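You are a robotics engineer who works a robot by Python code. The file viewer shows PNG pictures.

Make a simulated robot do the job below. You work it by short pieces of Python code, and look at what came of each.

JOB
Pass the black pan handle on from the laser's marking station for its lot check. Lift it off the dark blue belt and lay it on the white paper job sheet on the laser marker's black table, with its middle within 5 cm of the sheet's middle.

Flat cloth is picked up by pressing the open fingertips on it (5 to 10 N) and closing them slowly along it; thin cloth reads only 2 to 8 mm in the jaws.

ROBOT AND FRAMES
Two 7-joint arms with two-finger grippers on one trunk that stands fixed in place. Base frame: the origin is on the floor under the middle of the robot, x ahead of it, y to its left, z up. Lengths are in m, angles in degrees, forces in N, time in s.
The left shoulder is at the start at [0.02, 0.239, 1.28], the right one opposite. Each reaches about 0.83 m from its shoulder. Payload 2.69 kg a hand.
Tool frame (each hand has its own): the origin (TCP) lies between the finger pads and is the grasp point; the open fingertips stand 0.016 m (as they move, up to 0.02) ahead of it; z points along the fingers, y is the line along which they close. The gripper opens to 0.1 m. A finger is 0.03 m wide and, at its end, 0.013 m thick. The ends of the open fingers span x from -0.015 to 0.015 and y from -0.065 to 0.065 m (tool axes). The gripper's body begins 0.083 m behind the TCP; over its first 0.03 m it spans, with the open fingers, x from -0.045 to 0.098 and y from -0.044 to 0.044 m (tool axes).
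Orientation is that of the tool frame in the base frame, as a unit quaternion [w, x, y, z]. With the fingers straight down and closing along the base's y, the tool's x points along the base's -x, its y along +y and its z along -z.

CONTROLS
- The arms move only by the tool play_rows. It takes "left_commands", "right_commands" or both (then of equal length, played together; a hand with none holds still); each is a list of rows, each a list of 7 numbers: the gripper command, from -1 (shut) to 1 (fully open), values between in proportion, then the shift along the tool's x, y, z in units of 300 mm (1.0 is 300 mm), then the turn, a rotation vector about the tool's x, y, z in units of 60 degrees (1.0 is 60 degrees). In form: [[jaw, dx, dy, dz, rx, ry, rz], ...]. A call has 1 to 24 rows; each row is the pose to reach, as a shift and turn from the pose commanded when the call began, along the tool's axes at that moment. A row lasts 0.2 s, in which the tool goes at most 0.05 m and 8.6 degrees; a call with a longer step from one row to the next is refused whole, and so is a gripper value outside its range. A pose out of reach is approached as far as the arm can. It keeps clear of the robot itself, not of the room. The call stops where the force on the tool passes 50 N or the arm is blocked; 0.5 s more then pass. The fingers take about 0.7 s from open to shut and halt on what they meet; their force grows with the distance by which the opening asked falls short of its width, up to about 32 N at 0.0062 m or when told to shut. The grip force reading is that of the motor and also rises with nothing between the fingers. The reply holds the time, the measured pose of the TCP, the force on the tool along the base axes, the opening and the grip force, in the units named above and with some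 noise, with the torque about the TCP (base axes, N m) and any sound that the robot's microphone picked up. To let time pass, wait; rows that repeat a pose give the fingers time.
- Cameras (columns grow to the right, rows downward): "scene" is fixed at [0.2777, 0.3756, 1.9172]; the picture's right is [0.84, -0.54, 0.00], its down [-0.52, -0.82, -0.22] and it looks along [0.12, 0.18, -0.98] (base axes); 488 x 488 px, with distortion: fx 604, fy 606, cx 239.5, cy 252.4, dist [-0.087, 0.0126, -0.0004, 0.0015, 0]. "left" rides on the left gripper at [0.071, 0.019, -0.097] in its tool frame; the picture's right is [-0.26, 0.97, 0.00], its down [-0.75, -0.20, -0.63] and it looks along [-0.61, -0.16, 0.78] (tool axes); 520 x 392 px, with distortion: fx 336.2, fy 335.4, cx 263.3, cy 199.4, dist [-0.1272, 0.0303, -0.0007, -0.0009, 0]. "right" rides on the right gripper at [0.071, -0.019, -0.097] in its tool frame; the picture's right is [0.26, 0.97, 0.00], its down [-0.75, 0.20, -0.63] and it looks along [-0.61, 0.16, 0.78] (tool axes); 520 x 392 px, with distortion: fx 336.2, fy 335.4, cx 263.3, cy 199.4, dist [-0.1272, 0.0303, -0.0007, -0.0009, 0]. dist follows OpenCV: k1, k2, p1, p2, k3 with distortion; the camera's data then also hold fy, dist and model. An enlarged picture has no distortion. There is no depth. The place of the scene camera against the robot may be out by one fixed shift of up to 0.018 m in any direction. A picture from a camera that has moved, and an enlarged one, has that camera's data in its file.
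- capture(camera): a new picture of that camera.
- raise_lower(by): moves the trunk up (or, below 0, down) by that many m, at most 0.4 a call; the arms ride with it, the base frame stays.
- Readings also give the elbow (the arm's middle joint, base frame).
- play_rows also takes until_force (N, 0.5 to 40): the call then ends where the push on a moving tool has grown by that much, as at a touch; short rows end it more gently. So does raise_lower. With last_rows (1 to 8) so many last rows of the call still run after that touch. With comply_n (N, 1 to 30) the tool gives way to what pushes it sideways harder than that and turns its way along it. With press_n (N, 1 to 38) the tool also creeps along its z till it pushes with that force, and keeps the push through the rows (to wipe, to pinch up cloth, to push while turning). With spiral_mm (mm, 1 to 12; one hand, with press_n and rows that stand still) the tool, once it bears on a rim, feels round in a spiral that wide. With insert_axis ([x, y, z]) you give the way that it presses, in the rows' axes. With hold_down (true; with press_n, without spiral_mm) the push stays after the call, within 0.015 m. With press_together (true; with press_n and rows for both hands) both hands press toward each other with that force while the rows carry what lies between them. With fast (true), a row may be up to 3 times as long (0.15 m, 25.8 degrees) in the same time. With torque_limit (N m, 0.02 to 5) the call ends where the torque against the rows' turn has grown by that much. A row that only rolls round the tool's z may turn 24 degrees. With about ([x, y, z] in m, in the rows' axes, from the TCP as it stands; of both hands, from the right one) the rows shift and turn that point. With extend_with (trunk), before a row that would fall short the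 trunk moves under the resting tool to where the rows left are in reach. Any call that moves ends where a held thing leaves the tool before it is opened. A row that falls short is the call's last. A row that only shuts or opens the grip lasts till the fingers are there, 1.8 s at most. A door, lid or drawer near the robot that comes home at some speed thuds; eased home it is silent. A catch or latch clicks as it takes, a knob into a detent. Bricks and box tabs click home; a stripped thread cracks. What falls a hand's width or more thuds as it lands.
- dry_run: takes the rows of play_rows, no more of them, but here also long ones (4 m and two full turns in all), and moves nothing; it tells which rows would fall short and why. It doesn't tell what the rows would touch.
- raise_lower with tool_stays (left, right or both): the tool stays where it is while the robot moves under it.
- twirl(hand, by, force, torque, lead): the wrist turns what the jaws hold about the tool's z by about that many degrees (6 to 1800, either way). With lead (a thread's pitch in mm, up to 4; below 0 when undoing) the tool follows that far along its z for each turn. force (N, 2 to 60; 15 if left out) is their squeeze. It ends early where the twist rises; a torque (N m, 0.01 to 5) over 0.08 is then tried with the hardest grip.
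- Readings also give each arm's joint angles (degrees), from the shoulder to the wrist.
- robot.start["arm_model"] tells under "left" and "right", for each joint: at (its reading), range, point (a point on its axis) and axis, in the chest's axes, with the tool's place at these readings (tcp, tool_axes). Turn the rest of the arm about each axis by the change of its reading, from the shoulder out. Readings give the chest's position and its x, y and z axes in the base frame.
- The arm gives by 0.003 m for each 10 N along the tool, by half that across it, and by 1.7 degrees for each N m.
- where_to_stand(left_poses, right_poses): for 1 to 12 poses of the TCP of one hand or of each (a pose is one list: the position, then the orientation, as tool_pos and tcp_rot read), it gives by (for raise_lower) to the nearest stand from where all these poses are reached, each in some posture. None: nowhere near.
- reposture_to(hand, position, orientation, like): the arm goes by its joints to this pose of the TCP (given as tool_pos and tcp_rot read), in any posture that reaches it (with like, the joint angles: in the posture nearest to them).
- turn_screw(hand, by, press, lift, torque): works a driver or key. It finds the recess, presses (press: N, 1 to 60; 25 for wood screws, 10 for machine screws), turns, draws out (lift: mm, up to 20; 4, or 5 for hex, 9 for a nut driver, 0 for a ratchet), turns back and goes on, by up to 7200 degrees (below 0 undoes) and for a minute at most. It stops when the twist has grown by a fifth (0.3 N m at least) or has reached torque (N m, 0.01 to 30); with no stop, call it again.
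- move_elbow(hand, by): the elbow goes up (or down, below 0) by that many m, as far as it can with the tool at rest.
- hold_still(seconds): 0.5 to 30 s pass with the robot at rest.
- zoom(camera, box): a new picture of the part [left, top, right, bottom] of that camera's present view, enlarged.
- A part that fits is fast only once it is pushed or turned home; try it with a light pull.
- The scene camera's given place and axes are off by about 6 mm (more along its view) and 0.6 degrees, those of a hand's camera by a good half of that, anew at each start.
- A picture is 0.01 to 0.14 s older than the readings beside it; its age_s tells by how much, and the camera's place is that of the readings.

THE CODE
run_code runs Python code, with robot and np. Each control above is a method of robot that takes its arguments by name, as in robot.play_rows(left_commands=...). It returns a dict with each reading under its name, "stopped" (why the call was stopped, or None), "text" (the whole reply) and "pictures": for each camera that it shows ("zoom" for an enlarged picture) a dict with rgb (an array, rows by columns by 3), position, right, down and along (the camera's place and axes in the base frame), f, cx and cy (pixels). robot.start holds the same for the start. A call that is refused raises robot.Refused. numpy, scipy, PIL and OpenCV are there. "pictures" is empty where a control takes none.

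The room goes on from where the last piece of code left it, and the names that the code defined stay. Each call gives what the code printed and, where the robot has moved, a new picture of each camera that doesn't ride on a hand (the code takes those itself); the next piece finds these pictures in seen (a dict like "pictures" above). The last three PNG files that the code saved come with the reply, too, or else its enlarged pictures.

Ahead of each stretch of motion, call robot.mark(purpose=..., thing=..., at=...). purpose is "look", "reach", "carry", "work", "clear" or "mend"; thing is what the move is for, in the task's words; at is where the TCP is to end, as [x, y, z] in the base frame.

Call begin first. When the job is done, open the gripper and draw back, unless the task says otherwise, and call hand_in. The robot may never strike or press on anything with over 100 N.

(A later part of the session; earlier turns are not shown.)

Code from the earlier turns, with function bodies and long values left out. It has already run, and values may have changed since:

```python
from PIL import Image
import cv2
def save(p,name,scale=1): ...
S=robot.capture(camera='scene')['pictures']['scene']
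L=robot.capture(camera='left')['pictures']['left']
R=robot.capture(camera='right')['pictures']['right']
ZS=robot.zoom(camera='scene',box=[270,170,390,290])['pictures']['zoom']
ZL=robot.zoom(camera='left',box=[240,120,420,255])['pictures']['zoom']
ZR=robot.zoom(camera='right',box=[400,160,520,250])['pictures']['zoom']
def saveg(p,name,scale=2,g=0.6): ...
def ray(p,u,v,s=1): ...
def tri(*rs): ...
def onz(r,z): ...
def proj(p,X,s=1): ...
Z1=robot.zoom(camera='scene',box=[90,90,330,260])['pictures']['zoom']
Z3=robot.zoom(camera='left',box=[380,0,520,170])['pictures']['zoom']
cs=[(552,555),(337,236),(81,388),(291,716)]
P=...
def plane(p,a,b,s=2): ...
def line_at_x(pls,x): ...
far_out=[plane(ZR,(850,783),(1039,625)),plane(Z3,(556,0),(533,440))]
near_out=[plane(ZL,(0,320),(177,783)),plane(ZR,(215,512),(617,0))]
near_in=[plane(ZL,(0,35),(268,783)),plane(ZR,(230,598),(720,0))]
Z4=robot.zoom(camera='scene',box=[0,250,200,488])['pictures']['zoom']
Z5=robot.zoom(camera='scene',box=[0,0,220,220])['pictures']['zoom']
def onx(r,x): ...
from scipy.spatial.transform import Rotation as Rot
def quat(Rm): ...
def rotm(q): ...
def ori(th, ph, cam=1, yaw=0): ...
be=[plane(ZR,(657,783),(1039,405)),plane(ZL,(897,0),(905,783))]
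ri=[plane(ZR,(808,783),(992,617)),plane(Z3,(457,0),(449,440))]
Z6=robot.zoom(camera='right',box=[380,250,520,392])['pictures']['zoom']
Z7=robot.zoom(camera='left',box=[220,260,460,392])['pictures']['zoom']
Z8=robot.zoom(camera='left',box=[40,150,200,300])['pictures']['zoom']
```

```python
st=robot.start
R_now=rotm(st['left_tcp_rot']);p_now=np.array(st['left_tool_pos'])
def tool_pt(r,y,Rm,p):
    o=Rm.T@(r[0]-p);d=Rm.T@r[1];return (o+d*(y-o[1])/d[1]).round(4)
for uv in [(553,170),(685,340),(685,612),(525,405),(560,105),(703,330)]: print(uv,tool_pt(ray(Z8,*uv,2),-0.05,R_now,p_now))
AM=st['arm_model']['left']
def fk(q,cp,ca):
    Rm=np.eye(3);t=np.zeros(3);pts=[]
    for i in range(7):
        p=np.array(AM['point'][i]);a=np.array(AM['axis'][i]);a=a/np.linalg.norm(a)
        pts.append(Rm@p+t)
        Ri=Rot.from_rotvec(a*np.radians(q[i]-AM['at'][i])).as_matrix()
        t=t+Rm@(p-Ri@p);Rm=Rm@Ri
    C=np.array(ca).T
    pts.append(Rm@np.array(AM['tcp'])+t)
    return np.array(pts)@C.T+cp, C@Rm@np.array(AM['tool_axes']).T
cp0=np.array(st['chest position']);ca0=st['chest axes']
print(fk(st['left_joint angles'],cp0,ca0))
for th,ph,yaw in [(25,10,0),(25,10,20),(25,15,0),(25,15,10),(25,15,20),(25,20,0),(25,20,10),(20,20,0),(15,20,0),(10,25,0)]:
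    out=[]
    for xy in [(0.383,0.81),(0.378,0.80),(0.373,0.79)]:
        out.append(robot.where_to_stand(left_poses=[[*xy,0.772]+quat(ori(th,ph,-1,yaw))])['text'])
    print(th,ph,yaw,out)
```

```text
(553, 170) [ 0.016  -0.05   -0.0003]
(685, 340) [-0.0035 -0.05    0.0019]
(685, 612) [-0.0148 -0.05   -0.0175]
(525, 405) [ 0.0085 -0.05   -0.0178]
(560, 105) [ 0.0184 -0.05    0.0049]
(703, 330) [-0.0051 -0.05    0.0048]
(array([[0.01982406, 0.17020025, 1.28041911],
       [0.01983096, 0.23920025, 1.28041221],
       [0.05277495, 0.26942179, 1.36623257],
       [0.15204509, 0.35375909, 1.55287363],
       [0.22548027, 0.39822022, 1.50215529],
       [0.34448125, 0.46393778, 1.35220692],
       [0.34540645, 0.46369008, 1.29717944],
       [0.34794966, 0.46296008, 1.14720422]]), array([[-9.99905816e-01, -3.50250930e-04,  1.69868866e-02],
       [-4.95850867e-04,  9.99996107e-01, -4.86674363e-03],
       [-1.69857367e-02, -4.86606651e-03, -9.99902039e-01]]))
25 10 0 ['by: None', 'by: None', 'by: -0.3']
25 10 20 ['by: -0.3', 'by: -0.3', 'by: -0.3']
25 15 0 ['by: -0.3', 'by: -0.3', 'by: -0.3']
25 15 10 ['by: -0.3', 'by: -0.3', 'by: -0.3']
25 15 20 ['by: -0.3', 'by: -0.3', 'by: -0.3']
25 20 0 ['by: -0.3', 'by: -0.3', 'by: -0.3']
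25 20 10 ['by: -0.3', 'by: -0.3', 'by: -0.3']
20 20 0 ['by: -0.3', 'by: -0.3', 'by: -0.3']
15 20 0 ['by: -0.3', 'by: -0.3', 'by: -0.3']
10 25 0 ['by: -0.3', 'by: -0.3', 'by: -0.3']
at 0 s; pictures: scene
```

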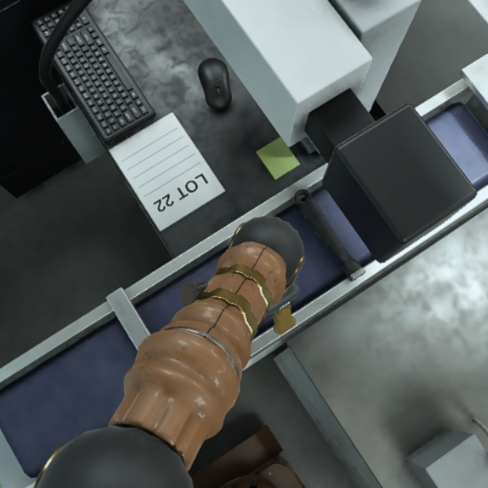

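```python
from scipy.optimize import least_squares
from scipy.spatial.transform import Slerp
ca1=Rot.from_euler('y',0.0347).as_matrix().T
def chest(dz): return np.array([0.0347*(1.28+dz),0.0005,1.279+dz])
rng=np.array(AM['range'])
def ik(p,Rm,q0,dz):
    def f(q):
        P,Rr=fk(q,chest(dz),ca1)
        return np.r_[(P[-1]-p)*1000,Rot.from_matrix(Rr@Rm.T).as_rotvec()*300,(q-q0)*0.05]
    s=least_squares(f,np.clip(q0,rng[:,0]+.1,rng[:,1]-.1),bounds=(rng[:,0],rng[:,1]));return s.x,np.linalg.norm(s.fun[:6])
def conv_clear(P):
    best=9
    for a,b,r0,r1 in [(P[1],P[3],.055,.05),(P[3],P[5],.05,.04),(P[5],P[5]+(P[7]-P[5])*0.6,.04,.046)]:
        for t in np.linspace(0,1,25):
            X=a+(b-a)*t;d=np.linalg.norm(X-np.clip(X,[-0.1,0.395,0.8],[0.9,0.618,0.937]))-(r0+(r1-r0)*t);best=min(best,d)
    return round(best,3)
def sim(wps):
    q=np.array(st['left_joint angles']);p0=p_now;R0=R_now;d0=0
    for p,Rm,dz in wps:
        p=np.array(p);sl=Slerp([0,1],Rot.from_matrix([R0,Rm]));cl=9
        for t in np.linspace(0,1,7)[1:]:
            q,e=ik(p0+(p-p0)*t,sl(t).as_matrix(),q,d0+(dz-d0)*t)
            P,_=fk(q,chest(d0+(dz-d0)*t),ca1);cl=min(cl,conv_clear(P))
        print(p,dz,q.round(0),round(e,1),'elbow',P[3].round(3),'wrist',P[5].round(3),cl);p0,R0,d0=p,Rm,dz
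Rg=ori(26,15,-1)
for yaw,dz in [(0,-0.22),(15,-0.22)]:
    Rp=ori(26,15,-1,yaw)
    sim([([0.364,0.463,1.04],R_now,-0.1),([0.47,0.48,0.99],Rg,-0.1),([0.535,0.495,0.93],Rg,-0.1),([0.42,0.52,1.0],Rg,-0.1),([0.385,0.805,0.98],Rp,-0.1),([0.381,0.805,0.98+dz+0.1],Rp,dz),([0.378,0.805,0.772],Rp,dz)]);print()
```

```text
[0.364 0.463 1.04 ] -0.1 [159.  18. -29. 111.  -6. -41. -30.] 0.0 elbow [0.176 0.354 1.45 ] wrist [0.364 0.464 1.245] 0.139
[0.47 0.48 0.99] -0.1 [146.  17. -24. 113.  43.   1.  22.] 0.0 elbow [0.236 0.343 1.414] wrist [0.383 0.427 1.168] 0.078
[0.535 0.495 0.93 ] -0.1 [129.  17. -20.  95.  45.  -2.  25.] 0.0 elbow [0.296 0.345 1.346] wrist [0.448 0.442 1.108] 0.018
[0.42 0.52 1.  ] -0.1 [155.  24. -30. 118.  37.   2.  17.] 0.0 elbow [0.189 0.384 1.427] wrist [0.333 0.467 1.178] 0.03
[0.385 0.805 0.98 ] -0.1 [137.  54. -40.  56.  27. -36.  12.] 0.0 elbow [0.177 0.511 1.288] wrist [0.298 0.752 1.158] 0.08
[0.381 0.805 0.86 ] -0.22 [137.  54. -40.  56.  27. -36.  12.] 0.0 elbow [0.173 0.511 1.168] wrist [0.294 0.752 1.038] 0.11
[0.378 0.805 0.772] -0.22 [121.  61. -25.  52.  28. -30.   7.] 0.0 elbow [0.174 0.527 1.109] wrist [0.291 0.752 0.95 ] 0.044

[0.364 0.463 1.04 ] -0.1 [159.  18. -29. 111.  -6. -41. -30.] 0.0 elbow [0.176 0.354 1.45 ] wrist [0.364 0.464 1.245] 0.139
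[0.47 0.48 0.99] -0.1 [146.  17. -24. 113.  43.   1.  22.] 0.0 elbow [0.236 0.343 1.414] wrist [0.383 0.427 1.168] 0.078
[0.535 0.495 0.93 ] -0.1 [129.  17. -20.  95.  45.  -2.  25.] 0.0 elbow [0.296 0.345 1.346] wrist [0.448 0.442 1.108] 0.018
[0.42 0.52 1.  ] -0.1 [155.  24. -30. 118.  37.   2.  17.] 0.0 elbow [0.189 0.384 1.427] wrist [0.333 0.467 1.178] 0.03
[0.385 0.805 0.98 ] -0.1 [132.  47. -45.  61.  34. -30.  25.] 0.0 elbow [0.208 0.489 1.297] wrist [0.315 0.731 1.158] 0.08
[0.381 0.805 0.86 ] -0.22 [132.  47. -45.  61.  34. -30.  25.] 0.0 elbow [0.204 0.489 1.177] wrist [0.311 0.731 1.038] 0.101
[0.378 0.805 0.772] -0.22 [119.  54. -31.  57.  36. -23.  21.] 0.0 elbow [0.204 0.508 1.12 ] wrist [0.308 0.731 0.95 ] 0.036
at 0 s; pictures: none, as the robot has not moved
```

```python
last=robot.start
def cur(): return np.array(last['left_tool_pos']),rotm(last['left_tcp_rot'])
def jaw(w): return float(np.clip(w/0.05-1,-1,1))
def mkrows(poses):
    p0,R0=cur()
    return [[jaw(w)]+list(map(float,R0.T@(np.array(p)-p0)/0.3))+list(map(float,np.degrees(Rot.from_matrix(R0.T@Rm).as_rotvec())/60)) for p,Rm,w in poses]
def ease(n,k=0.6):
    t=np.linspace(0,1,n+1)[1:];return (1-k)*t+k*(3*t*t-2*t**3)
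def seg(p1,R1,w0,w1,n):
    p0,R0=cur();sl=Slerp([0,1],Rot.from_matrix([R0,R1]))
    return [(p0+(np.array(p1)-p0)*t,sl(min(t,1)).as_matrix(),w0+(w1-w0)*t) for t in ease(n)]
def show(r):
    print({k:r[k] for k in r if k.startswith('left') or k in('stopped','time_s','chest position','right_tool_pos')})
pre=[0.475,0.478,0.99]
robot.mark(purpose='reach',thing='black pan handle',at=pre)
last=robot.raise_lower(by=-0.10);show(last)
rows=mkrows(seg(pre,Rg,0.1,0.052,16))
d=robot.dry_run(left_commands=rows);print(d['text'])
```

```text
{'stopped': None, 'time_s': 2.5, 'left_tool_pos': [0.3673, 0.4618, 1.041], 'left_tcp_rot': [0.0, 0.0, 1.0, -0.003], 'left_contact_force': [0.0, 0.8, -0.1], 'left_ft_torque': [0.02, -0.02, 0.02], 'left_opening': 0.0999, 'left_grasp_force': 0.1, 'left_joint angles': [158.8, 18.2, -29.2, 110.7, -5.6, -41.6, -29.5], 'left_elbow': [0.1526, 0.3525, 1.4509], 'right_tool_pos': [0.3597, 0.059, 1.1298], 'chest position': [0.0198, 0.0003, 1.1796]}
every row is in reach
at 3 s; pictures: scene
```

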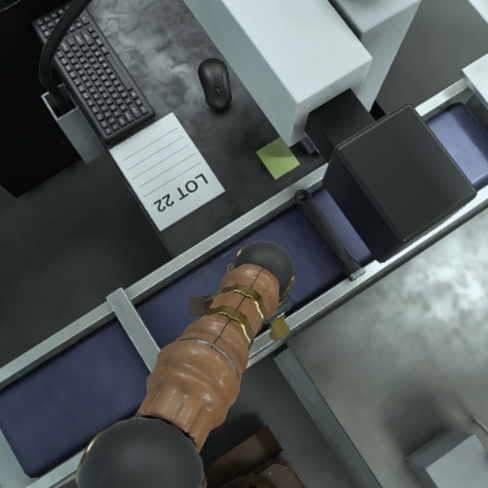

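```python
L1=robot.capture(camera='left')['pictures']['left']
ZL1=robot.zoom(camera='left',box=[200,170,440,340])['pictures']['zoom']
last=robot.play_rows(left_commands=rows);show(last)
L2=robot.capture(camera='left')['pictures']['left']
ZS2=robot.zoom(camera='scene',box=[220,160,400,340])['pictures']['zoom']
saveg(ZL1,'r.png');saveg(L2,'l.png');saveg(ZS2,'s.png')
```

```text
{'stopped': None, 'time_s': 6.4, 'left_tool_pos': [0.4749, 0.4761, 0.9886], 'left_tcp_rot': [-0.248, 0.703, -0.663, 0.068], 'left_contact_force': [0.2, 0.4, 0.2], 'left_ft_torque': [-0.01, 0.03, 0.01], 'left_opening': 0.0525, 'left_grasp_force': 0.1, 'left_joint angles': [145.6, 16.2, -23.1, 112.6, 40.7, 1.1, 24.8], 'left_elbow': [0.2159, 0.3402, 1.4155], 'right_tool_pos': [0.3596, 0.059, 1.1297], "left joints allow a turn about the tool's z of": [360.0, -180.0], 'chest position': [0.0199, 0.0003, 1.1796]}
at 6 s; pictures: scene, r.png, l.png, s.png
```

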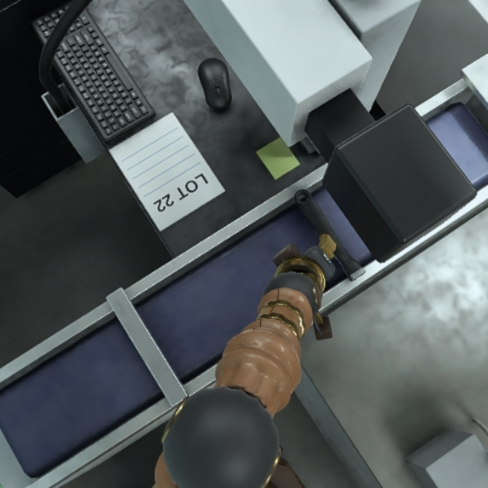

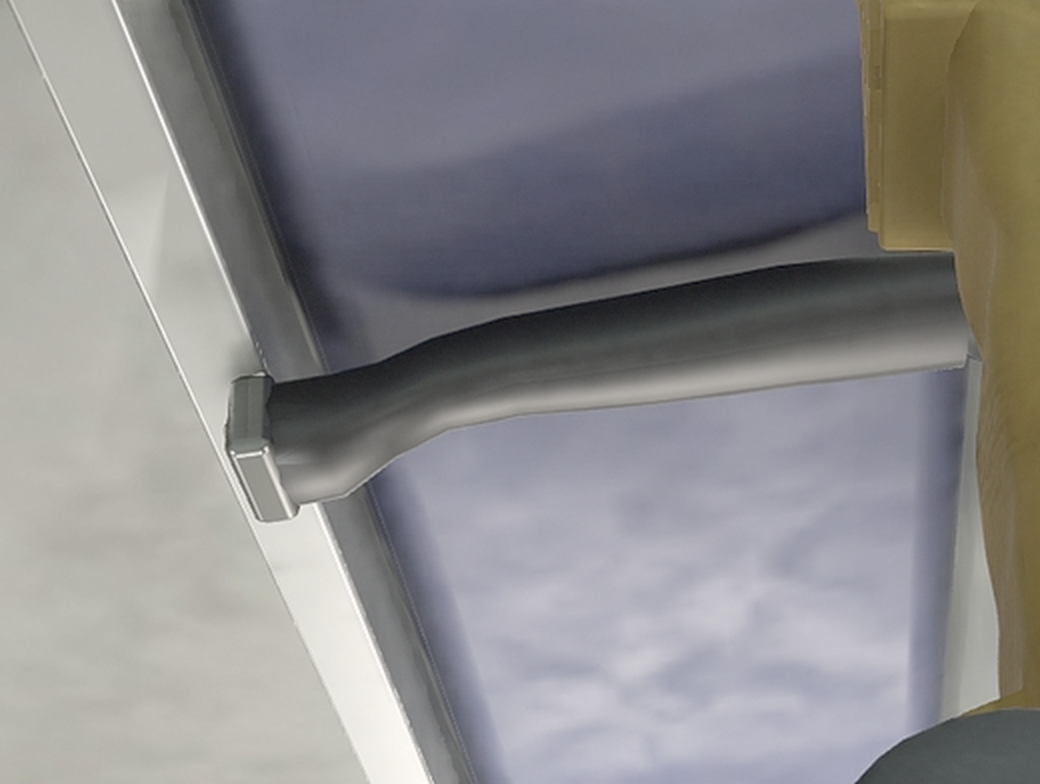

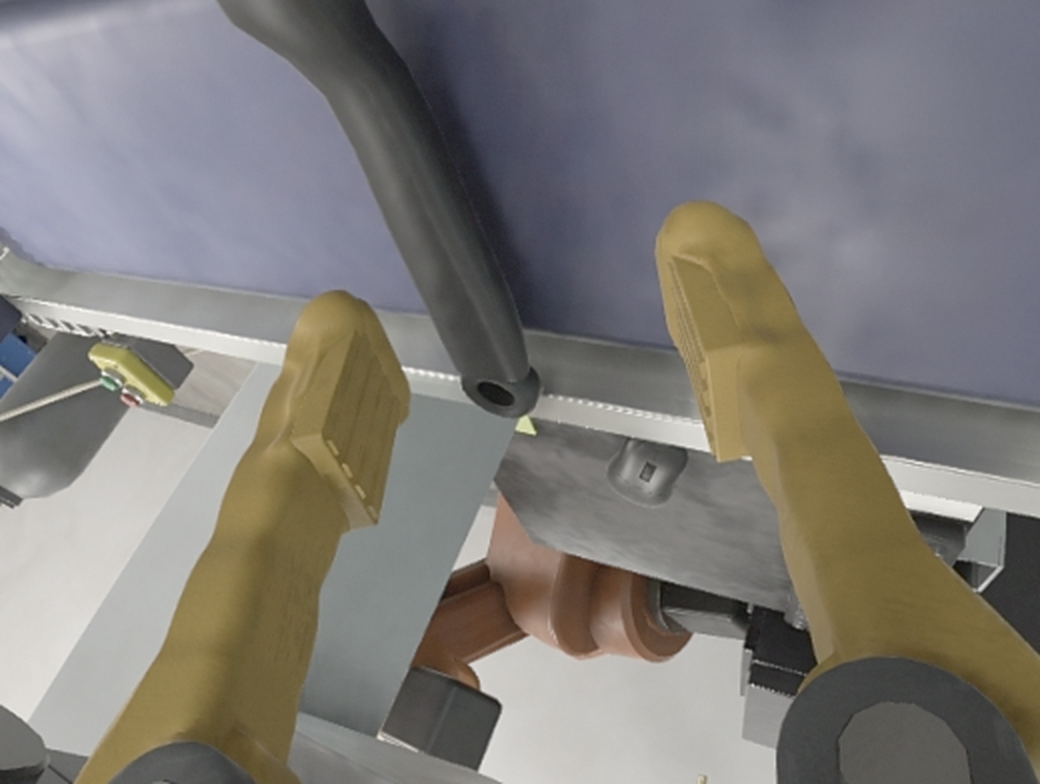

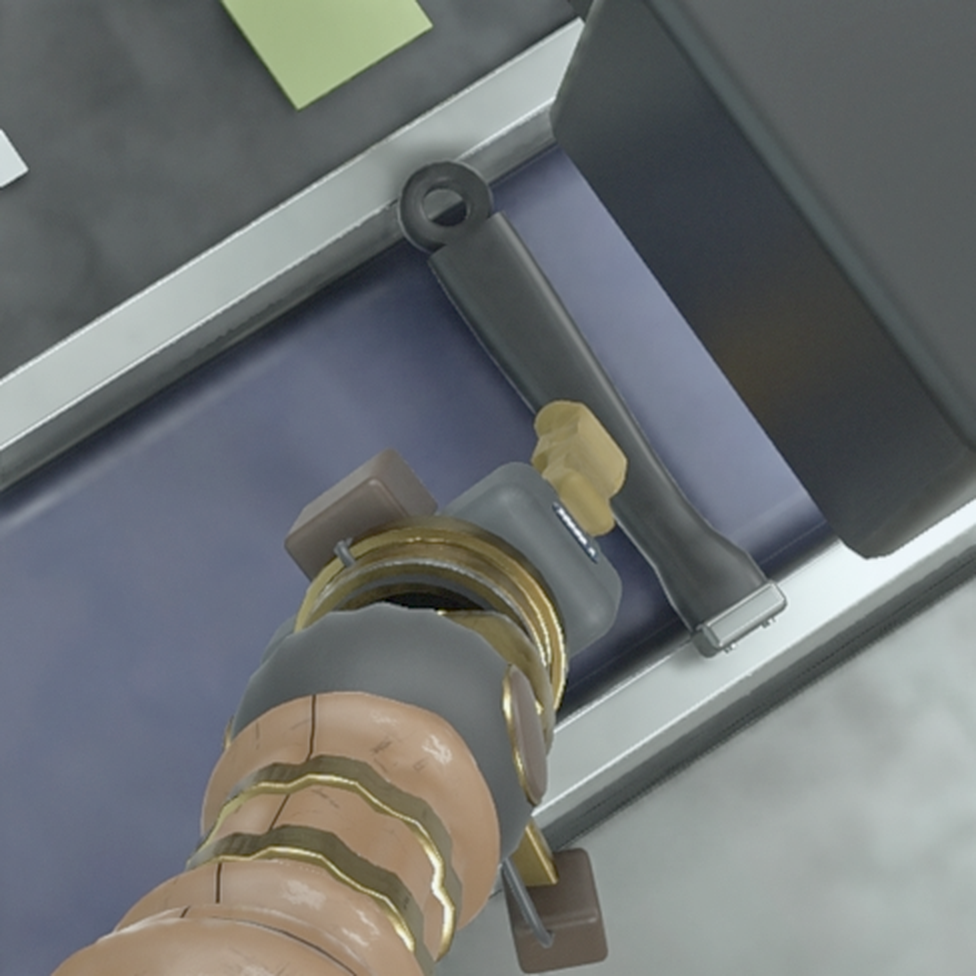

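```python
print('cap',tri(ray(ZL,122,503,2),ray(ZL1,264,484,2)))
print('ring',tri(ray(ZL,925,310,2),ray(L2,497,394,2)),tri(ray(ZS,265,222,2),ray(L2,497,394,2)))
ZL2=robot.zoom(camera='left',box=[60,0,360,225])['pictures']['zoom']
print({k:v for k,v in ZL2.items() if k!='rgb'})
def overlay(p,name,curves,s=2,g=0.6):
    a=(255*(p['rgb']/255.)**g).astype(np.uint8);a=cv2.resize(a,None,fx=s,fy=s,interpolation=cv2.INTER_CUBIC)
    for c,col in curves:
        pts=np.array([proj(p,X,s) for X in c]).round().astype(np.int32);cv2.polylines(a,[pts],False,col,1,cv2.LINE_AA)
    Image.fromarray(a).save(name)
def ell(x,y,z,a,b): return [(x+a*np.cos(t),y,z+b*np.sin(t)) for t in np.linspace(0,2*np.pi,40)]
cv=[(ell(0.539,0.46,0.9214,0.010,0.011),(255,0,0)),(ell(0.539,0.496,0.92,0.0115,0.011),(255,255,0)),(ell(0.539,0.537,0.921,0.015,0.011),(0,255,0)),([(x,0.583,0.898) for x in np.linspace(0.4,0.7,10)],(0,255,255)),([(x,0.592,0.921) for x in np.linspace(0.4,0.7,10)],(255,0,255))]
overlay(ZL2,'l.png',cv);overlay(ZL1,'r.png',cv)
```

```text
cap (array([0.5236, 0.4193, 0.9603]), [0.0007, 0.0007])
ring (array([0.5366, 0.5766, 0.9368]), [0.0014, 0.0014]) (array([0.5406, 0.5848, 0.9329]), [0.0017, 0.0017])
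{'position': array([0.4252, 0.3831, 1.0508]), 'right': array([-0.8968,  0.2505, -0.3648]), 'down': array([-0.1716,  0.5629,  0.8085]), 'along': array([ 0.4078,  0.7877, -0.4618]), 'f': 537.2, 'cx': 355.2, 'cy': 348.4, 'age_s': 0.099}
at 6 s; pictures: l.png, r.png
```

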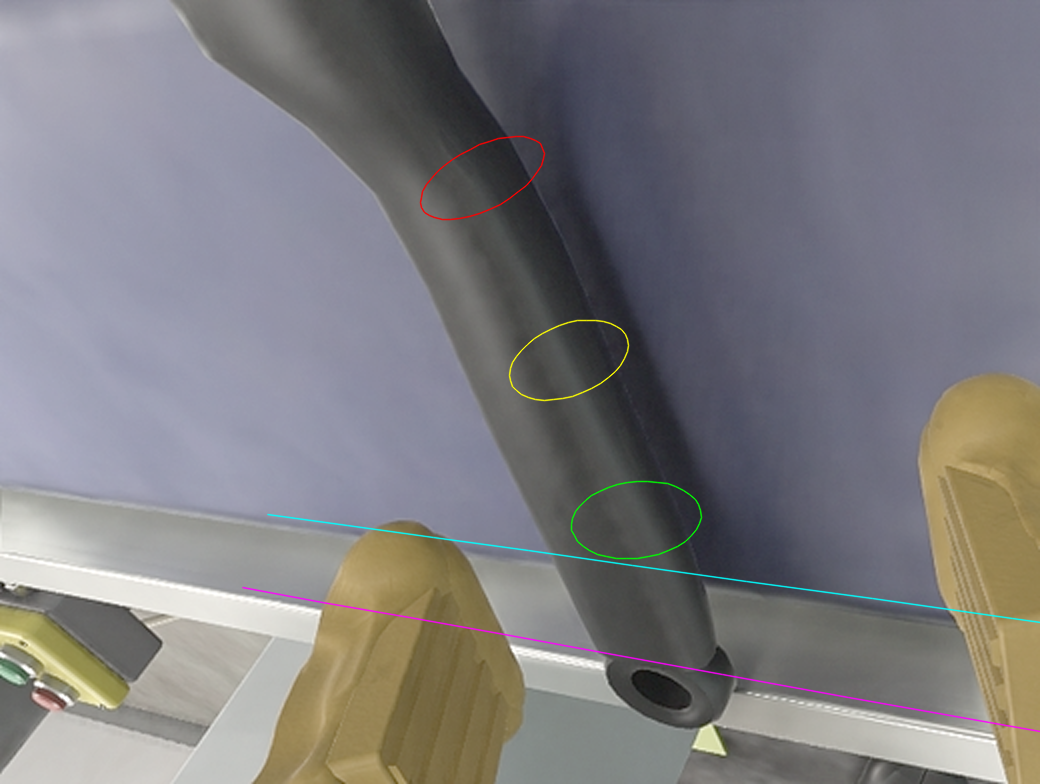

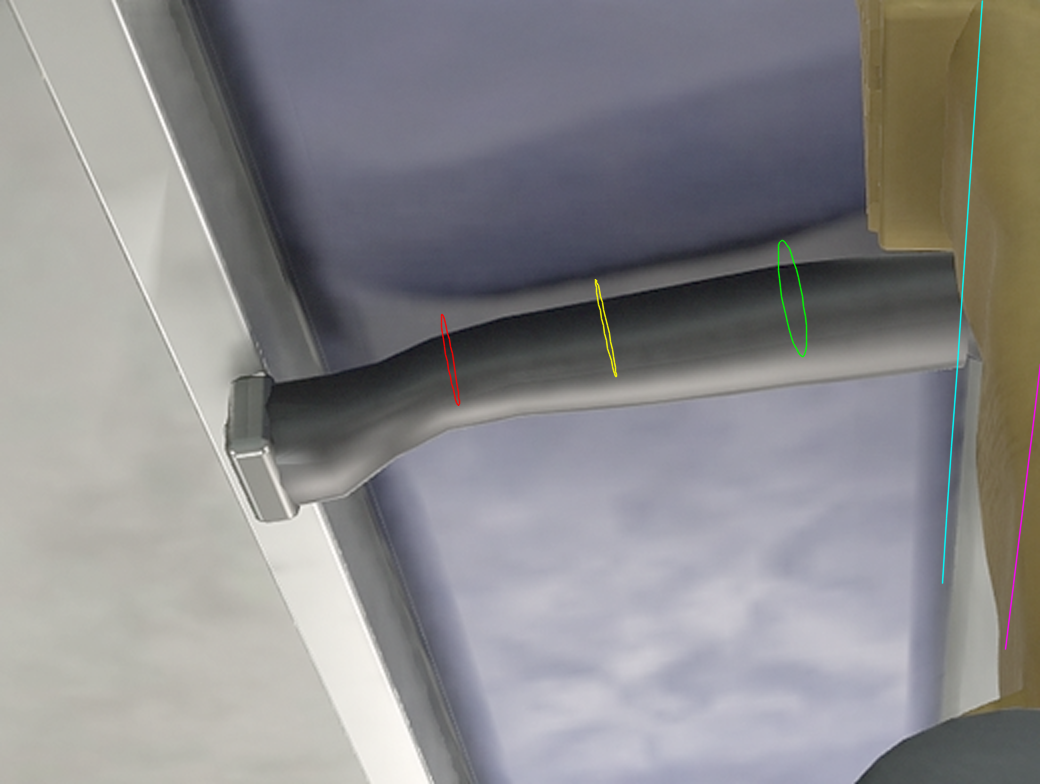

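```python
ZR1=robot.zoom(camera='right',box=[380,200,520,392])['pictures']['zoom']
ZL2b=robot.zoom(camera='left',box=[220,170,380,290])['pictures']['zoom']
saveg(L1,'s.png');saveg(ZR1,'r.png');saveg(ZL2b,'l.png')
print({k:v for k,v in L1.items() if k!='rgb'})
```

```text
{'position': array([0.2968, 0.4824, 1.1391]), 'right': array([ 0.2578,  0.9662, -0.006 ]), 'down': array([ 0.7512, -0.1965,  0.6302]), 'along': array([ 0.6077, -0.1669, -0.7764]), 'f': 336.2, 'cx': 263.3, 'cy': 199.4, 'fy': 335.4, 'dist': array([-0.1272,  0.0303, -0.0007, -0.0009,  0.    ]), 'model': 'radial', 'age_s': 0.117}
at 6 s; pictures: s.png, r.png, l.png
```

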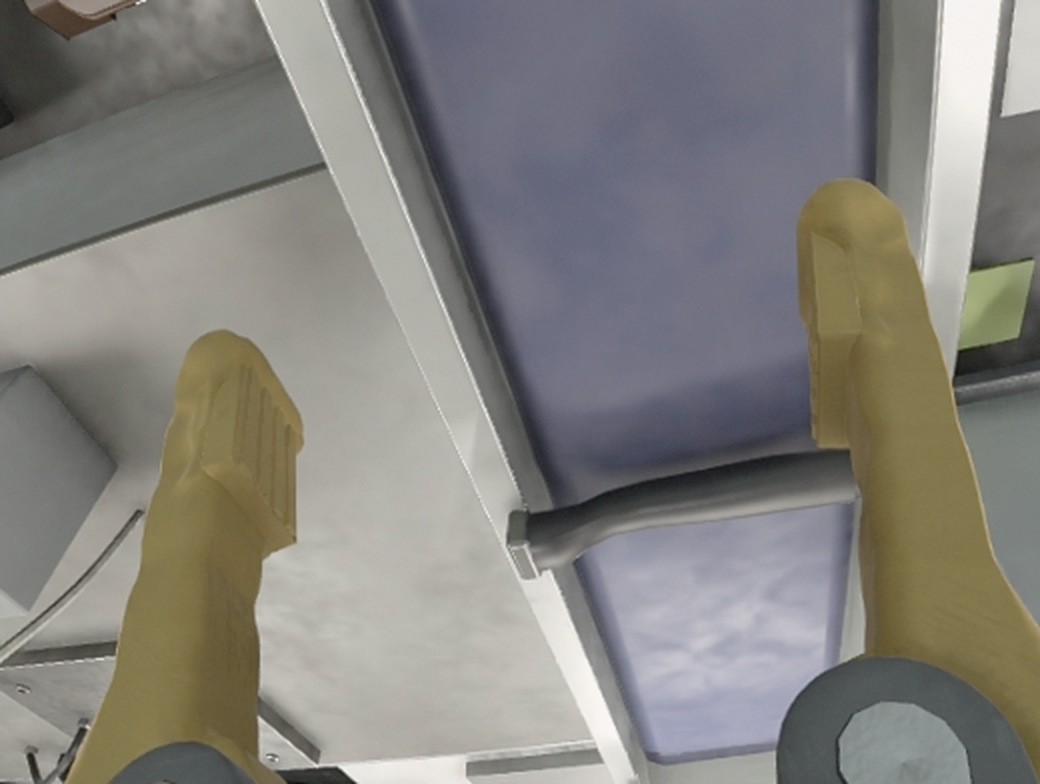

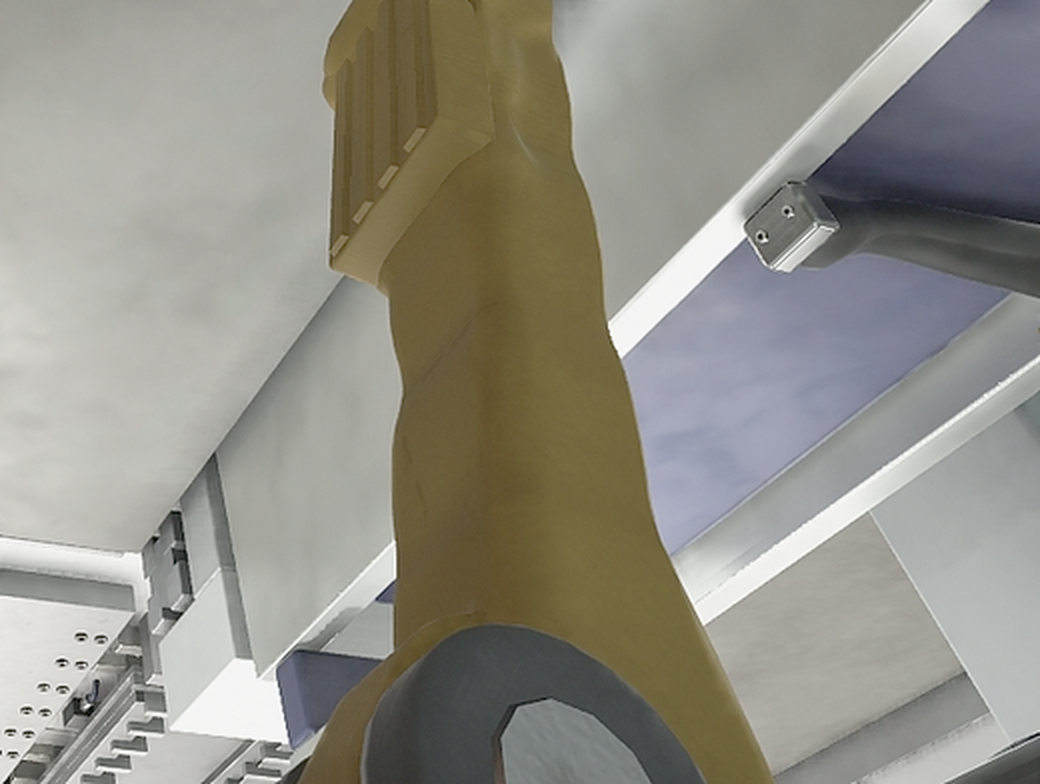

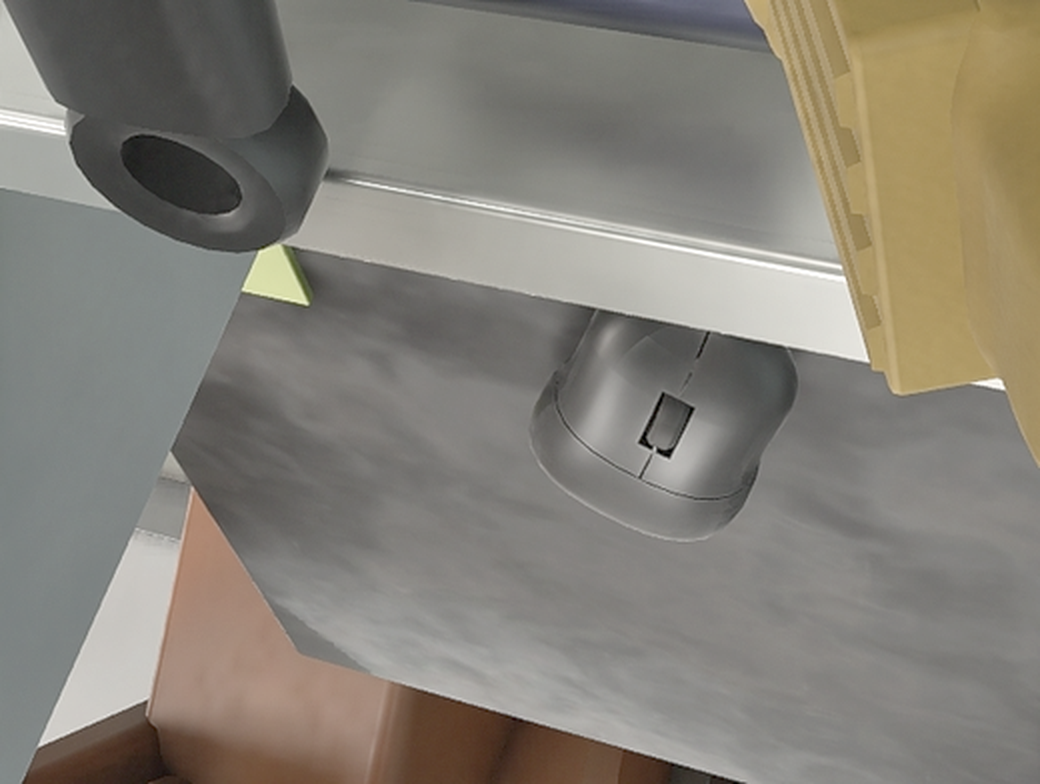

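```python
obs={
'cap':[('S',ZS,715,840),('L',ZL,122,503),('L',ZL1,264,484),('R',ZR,430,462),('R',ZR1,805,247)],
'ring':[('S',ZS,265,222),('L',ZL,925,310),('L',ZL2b,181,175),('R',ZR,1040,578)],
'note':[('S',Z1,676,398),('L',Z3,750,463),('L',L1,1034,260),('L',ZL2b,308,305)],
'sheet':[('S',Z1,552,555),('L',Z3,673,188),('L',L1,1001,117)],
'Lc':[('S',Z1,461,485),('L',Z3,891,61)],
'mouse':[('S',Z1,514,102),('L',ZL2b,640,478)],
'las1':[('S',S,762,524),('L',L,488,663),('R',R,995,583)],
'las2':[('S',S,645,365),('L',L,862,606)],
'boxb':[('L',L,102,289),('L',L1,29,366),('R',R,544,149),('S',S,815,915)],
'boxt':[('L',L,99,492),('L',L1,29,614),('R',R,511,335)],
'screw':[('L',L,291,681),('L',L1,272,759),('R',R,328,563)],
'screw2':[('L',L,65,610),('L',L1,23,689),('R',R,340,451)],
}
def corr(p,e):
    M=np.array([p['right'],p['down'],p['along']]).T;M2=M@Rot.from_rotvec(e[3:]).as_matrix()
    q=dict(p);q.update(position=np.array(p['position'])+M@e[:3],right=M2[:,0],down=M2[:,1],along=M2[:,2]);return q
def bundle():
    names=list(obs);X0=np.array([tri(*[ray(p,u,v,2) for _,p,u,v in obs[n]])[0] for n in names])
    sig=np.r_[[.009]*3,[.007]*3,[.0025]*3,[.005]*3,[.0025]*3,[.005]*3]
    def f(x):
        E=dict(S=x[:6],L=x[6:12],R=x[12:18]);r=list(x[:18]/sig)
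        for n,X in zip(names,x[18:].reshape(-1,3)):
            for c,p,u,v in obs[n]:
                o,d=ray(corr(p,E[c]),u,v,2);r+=list(np.cross(X-o,d)/0.0012)
        return np.array(r)
    s=least_squares(f,np.r_[np.zeros(18),X0.ravel()],loss='soft_l1',x_scale=0.01)
    print(s.x[:18].reshape(3,6).round(4),np.abs(s.fun[18:]).max(),np.std(s.fun[18:]))
    for n,X in zip(names,s.x[18:].reshape(-1,3)):print(n,X.round(4))
    return dict(S=s.x[:6],L=s.x[6:12],R=s.x[12:18])
E=bundle()
print('belt edge',line_at_x([plane(corr(ZL2b,E['L']),(410,0),(770,52)),plane(corr(ZL,E['L']),(897,0),(905,783))],0.52))
print('rail in',line_at_x([plane(corr(ZL2b,E['L']),(340,178),(840,273)),plane(corr(Z3,E['L']),(457,0),(449,440))],0.5))
print(np.mean([onz(ray(corr(Z1,E['S']),u,v,2),0.755) for u,v in cs],0))
cv=[(ell(0.538,0.46,0.928,0.010,0.011),(255,0,0)),(ell(0.538,0.496,0.926,0.0115,0.011),(255,255,0)),(ell(0.538,0.537,0.927,0.015,0.011),(0,255,0))]
overlay(corr(ZL2,E['L']),'l.png',cv);overlay(corr(ZL1,E['L']),'r.png',cv);overlay(corr(ZS,E['S']),'s.png',cv)
```

```text
[[ 0.0035 -0.0016  0.0012 -0.0096 -0.0043  0.0053]
 [ 0.0003  0.0022  0.0032 -0.0046  0.0085  0.0068]
 [ 0.0013  0.0004 -0.001  -0.0034  0.0114 -0.0019]] 42.918702507163815 6.468063785682796
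cap [0.5332 0.4187 0.9542]
ring [0.5333 0.5761 0.9433]
note [0.5378 0.7256 0.8152]
sheet [0.4479 0.6955 0.8049]
Lc [0.4287 0.7472 0.8104]
mouse [0.5533 0.8983 0.8194]
las1 [0.5276 0.407  1.1058]
las2 [0.5229 0.5448 1.11  ]
boxb [0.4532 0.1043 0.8027]
boxt [0.548  0.1047 0.9292]
screw [ 0.995  -0.0114  0.8278]
screw2 [6.469e-01 3.000e-04 9.476e-01]
belt edge [0.5836 0.9068]
rail in [0.5918 0.9287]
[0.37805  0.812175 0.755   ]
at 6 s; pictures: l.png, r.png, s.png
```

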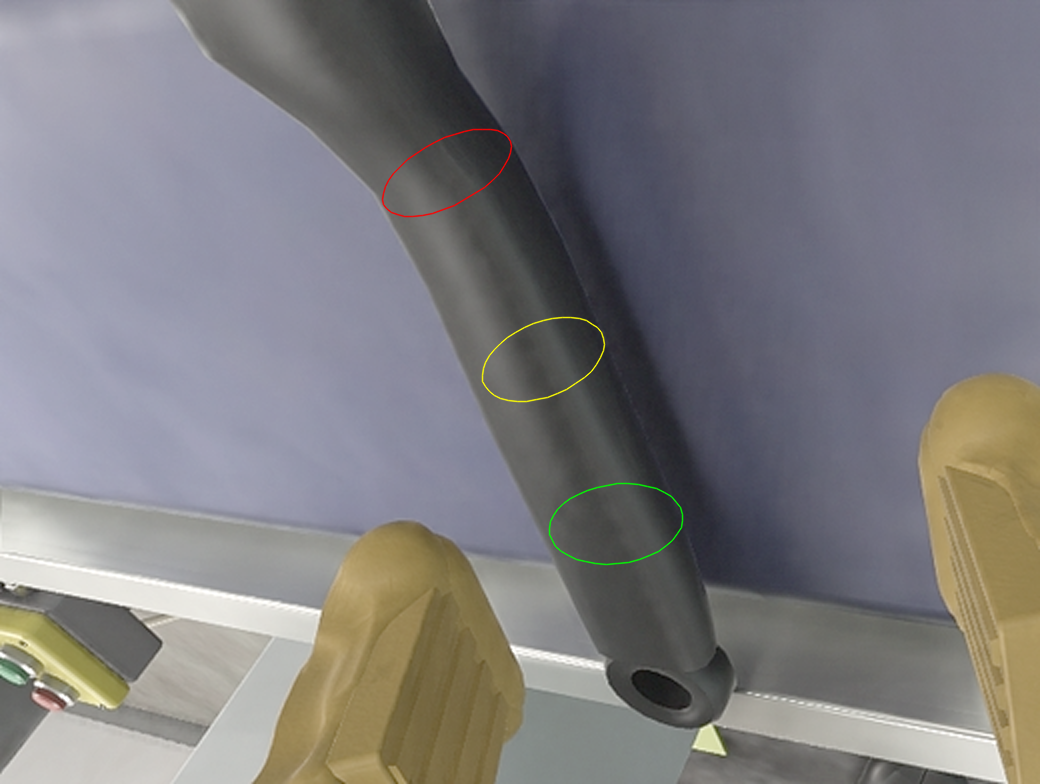

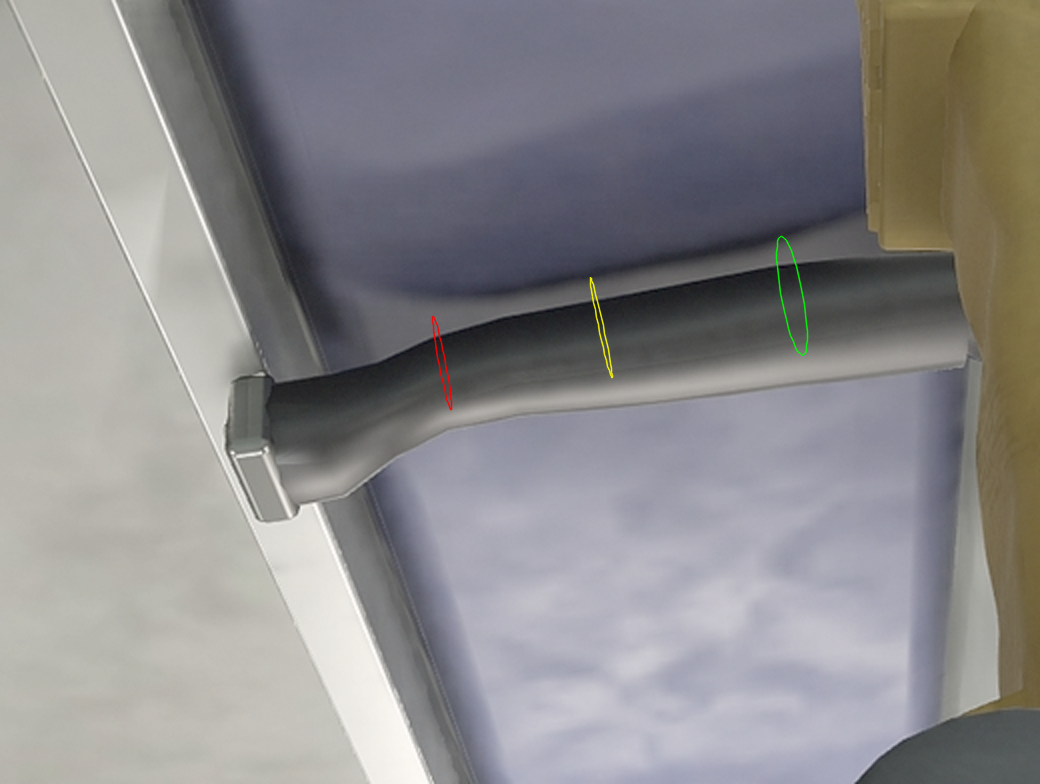

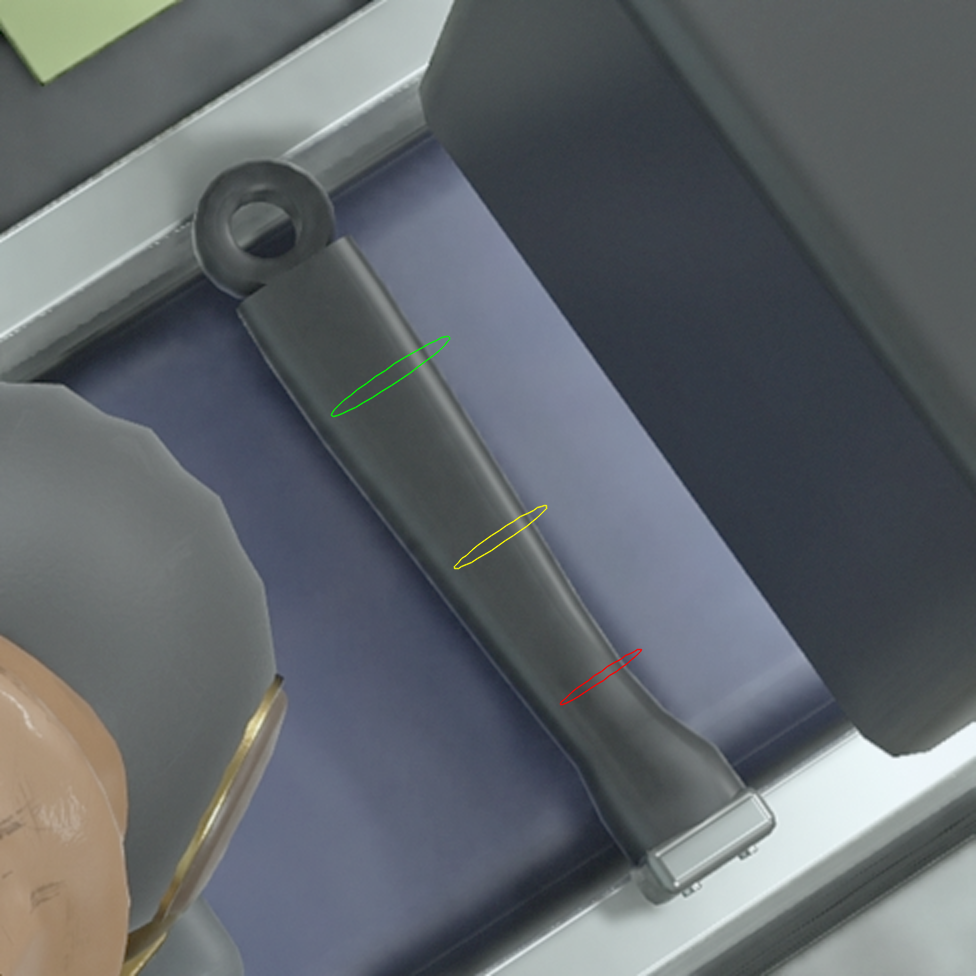

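```python
obs['screw']=obs['screw'][:2];obs['screw2']=obs['screw2'][:2]
obs['boxb']=obs['boxb'][:3]
E=bundle()
print('belt edge',line_at_x([plane(corr(ZL2b,E['L']),(410,0),(770,52)),plane(corr(ZL,E['L']),(897,0),(905,783))],0.52))
print('rail in',line_at_x([plane(corr(ZL2b,E['L']),(340,178),(840,273)),plane(corr(Z3,E['L']),(457,0),(449,440))],0.5))
print(np.array([onz(ray(corr(Z1,E['S']),u,v,2),0.80) for u,v in cs]))
cv=[(ell(0.533,0.46,0.936,0.010,0.011),(255,0,0)),(ell(0.533,0.496,0.935,0.0115,0.011),(255,255,0)),(ell(0.533,0.537,0.936,0.015,0.011),(0,255,0))]
overlay(corr(ZL2,E['L']),'l.png',cv);overlay(corr(ZL1,E['L']),'r.png',cv);overlay(corr(ZS,E['S']),'s.png',cv)
```

```text
[[ 0.0011  0.004   0.0021 -0.0044 -0.0003 -0.0046]
 [ 0.0008  0.0016  0.0032 -0.0052  0.008   0.0152]
 [ 0.0019  0.0007 -0.0017  0.0002  0.0091  0.0014]] 39.499863332706475 5.840376902106973
cap [0.5342 0.4188 0.953 ]
ring [0.534  0.5766 0.942 ]
note [0.5374 0.7242 0.8204]
sheet [0.4478 0.6936 0.8106]
Lc [0.4276 0.7425 0.8219]
mouse [0.5531 0.899  0.8197]
las1 [0.5285 0.4067 1.1049]
las2 [0.5227 0.5445 1.1106]
boxb [0.4512 0.1044 0.7997]
boxt [0.5468 0.1041 0.9271]
screw [ 0.9832 -0.0073  0.8311]
screw2 [ 0.7854 -0.2006  0.8265]
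belt edge [0.585  0.9053]
rail in [0.5932 0.9275]
[[0.4492 0.6964 0.8   ]
 [0.4465 0.8933 0.8   ]
 [0.2999 0.8911 0.8   ]
 [0.3025 0.6944 0.8   ]]
at 6 s; pictures: l.png, r.png, s.png
```

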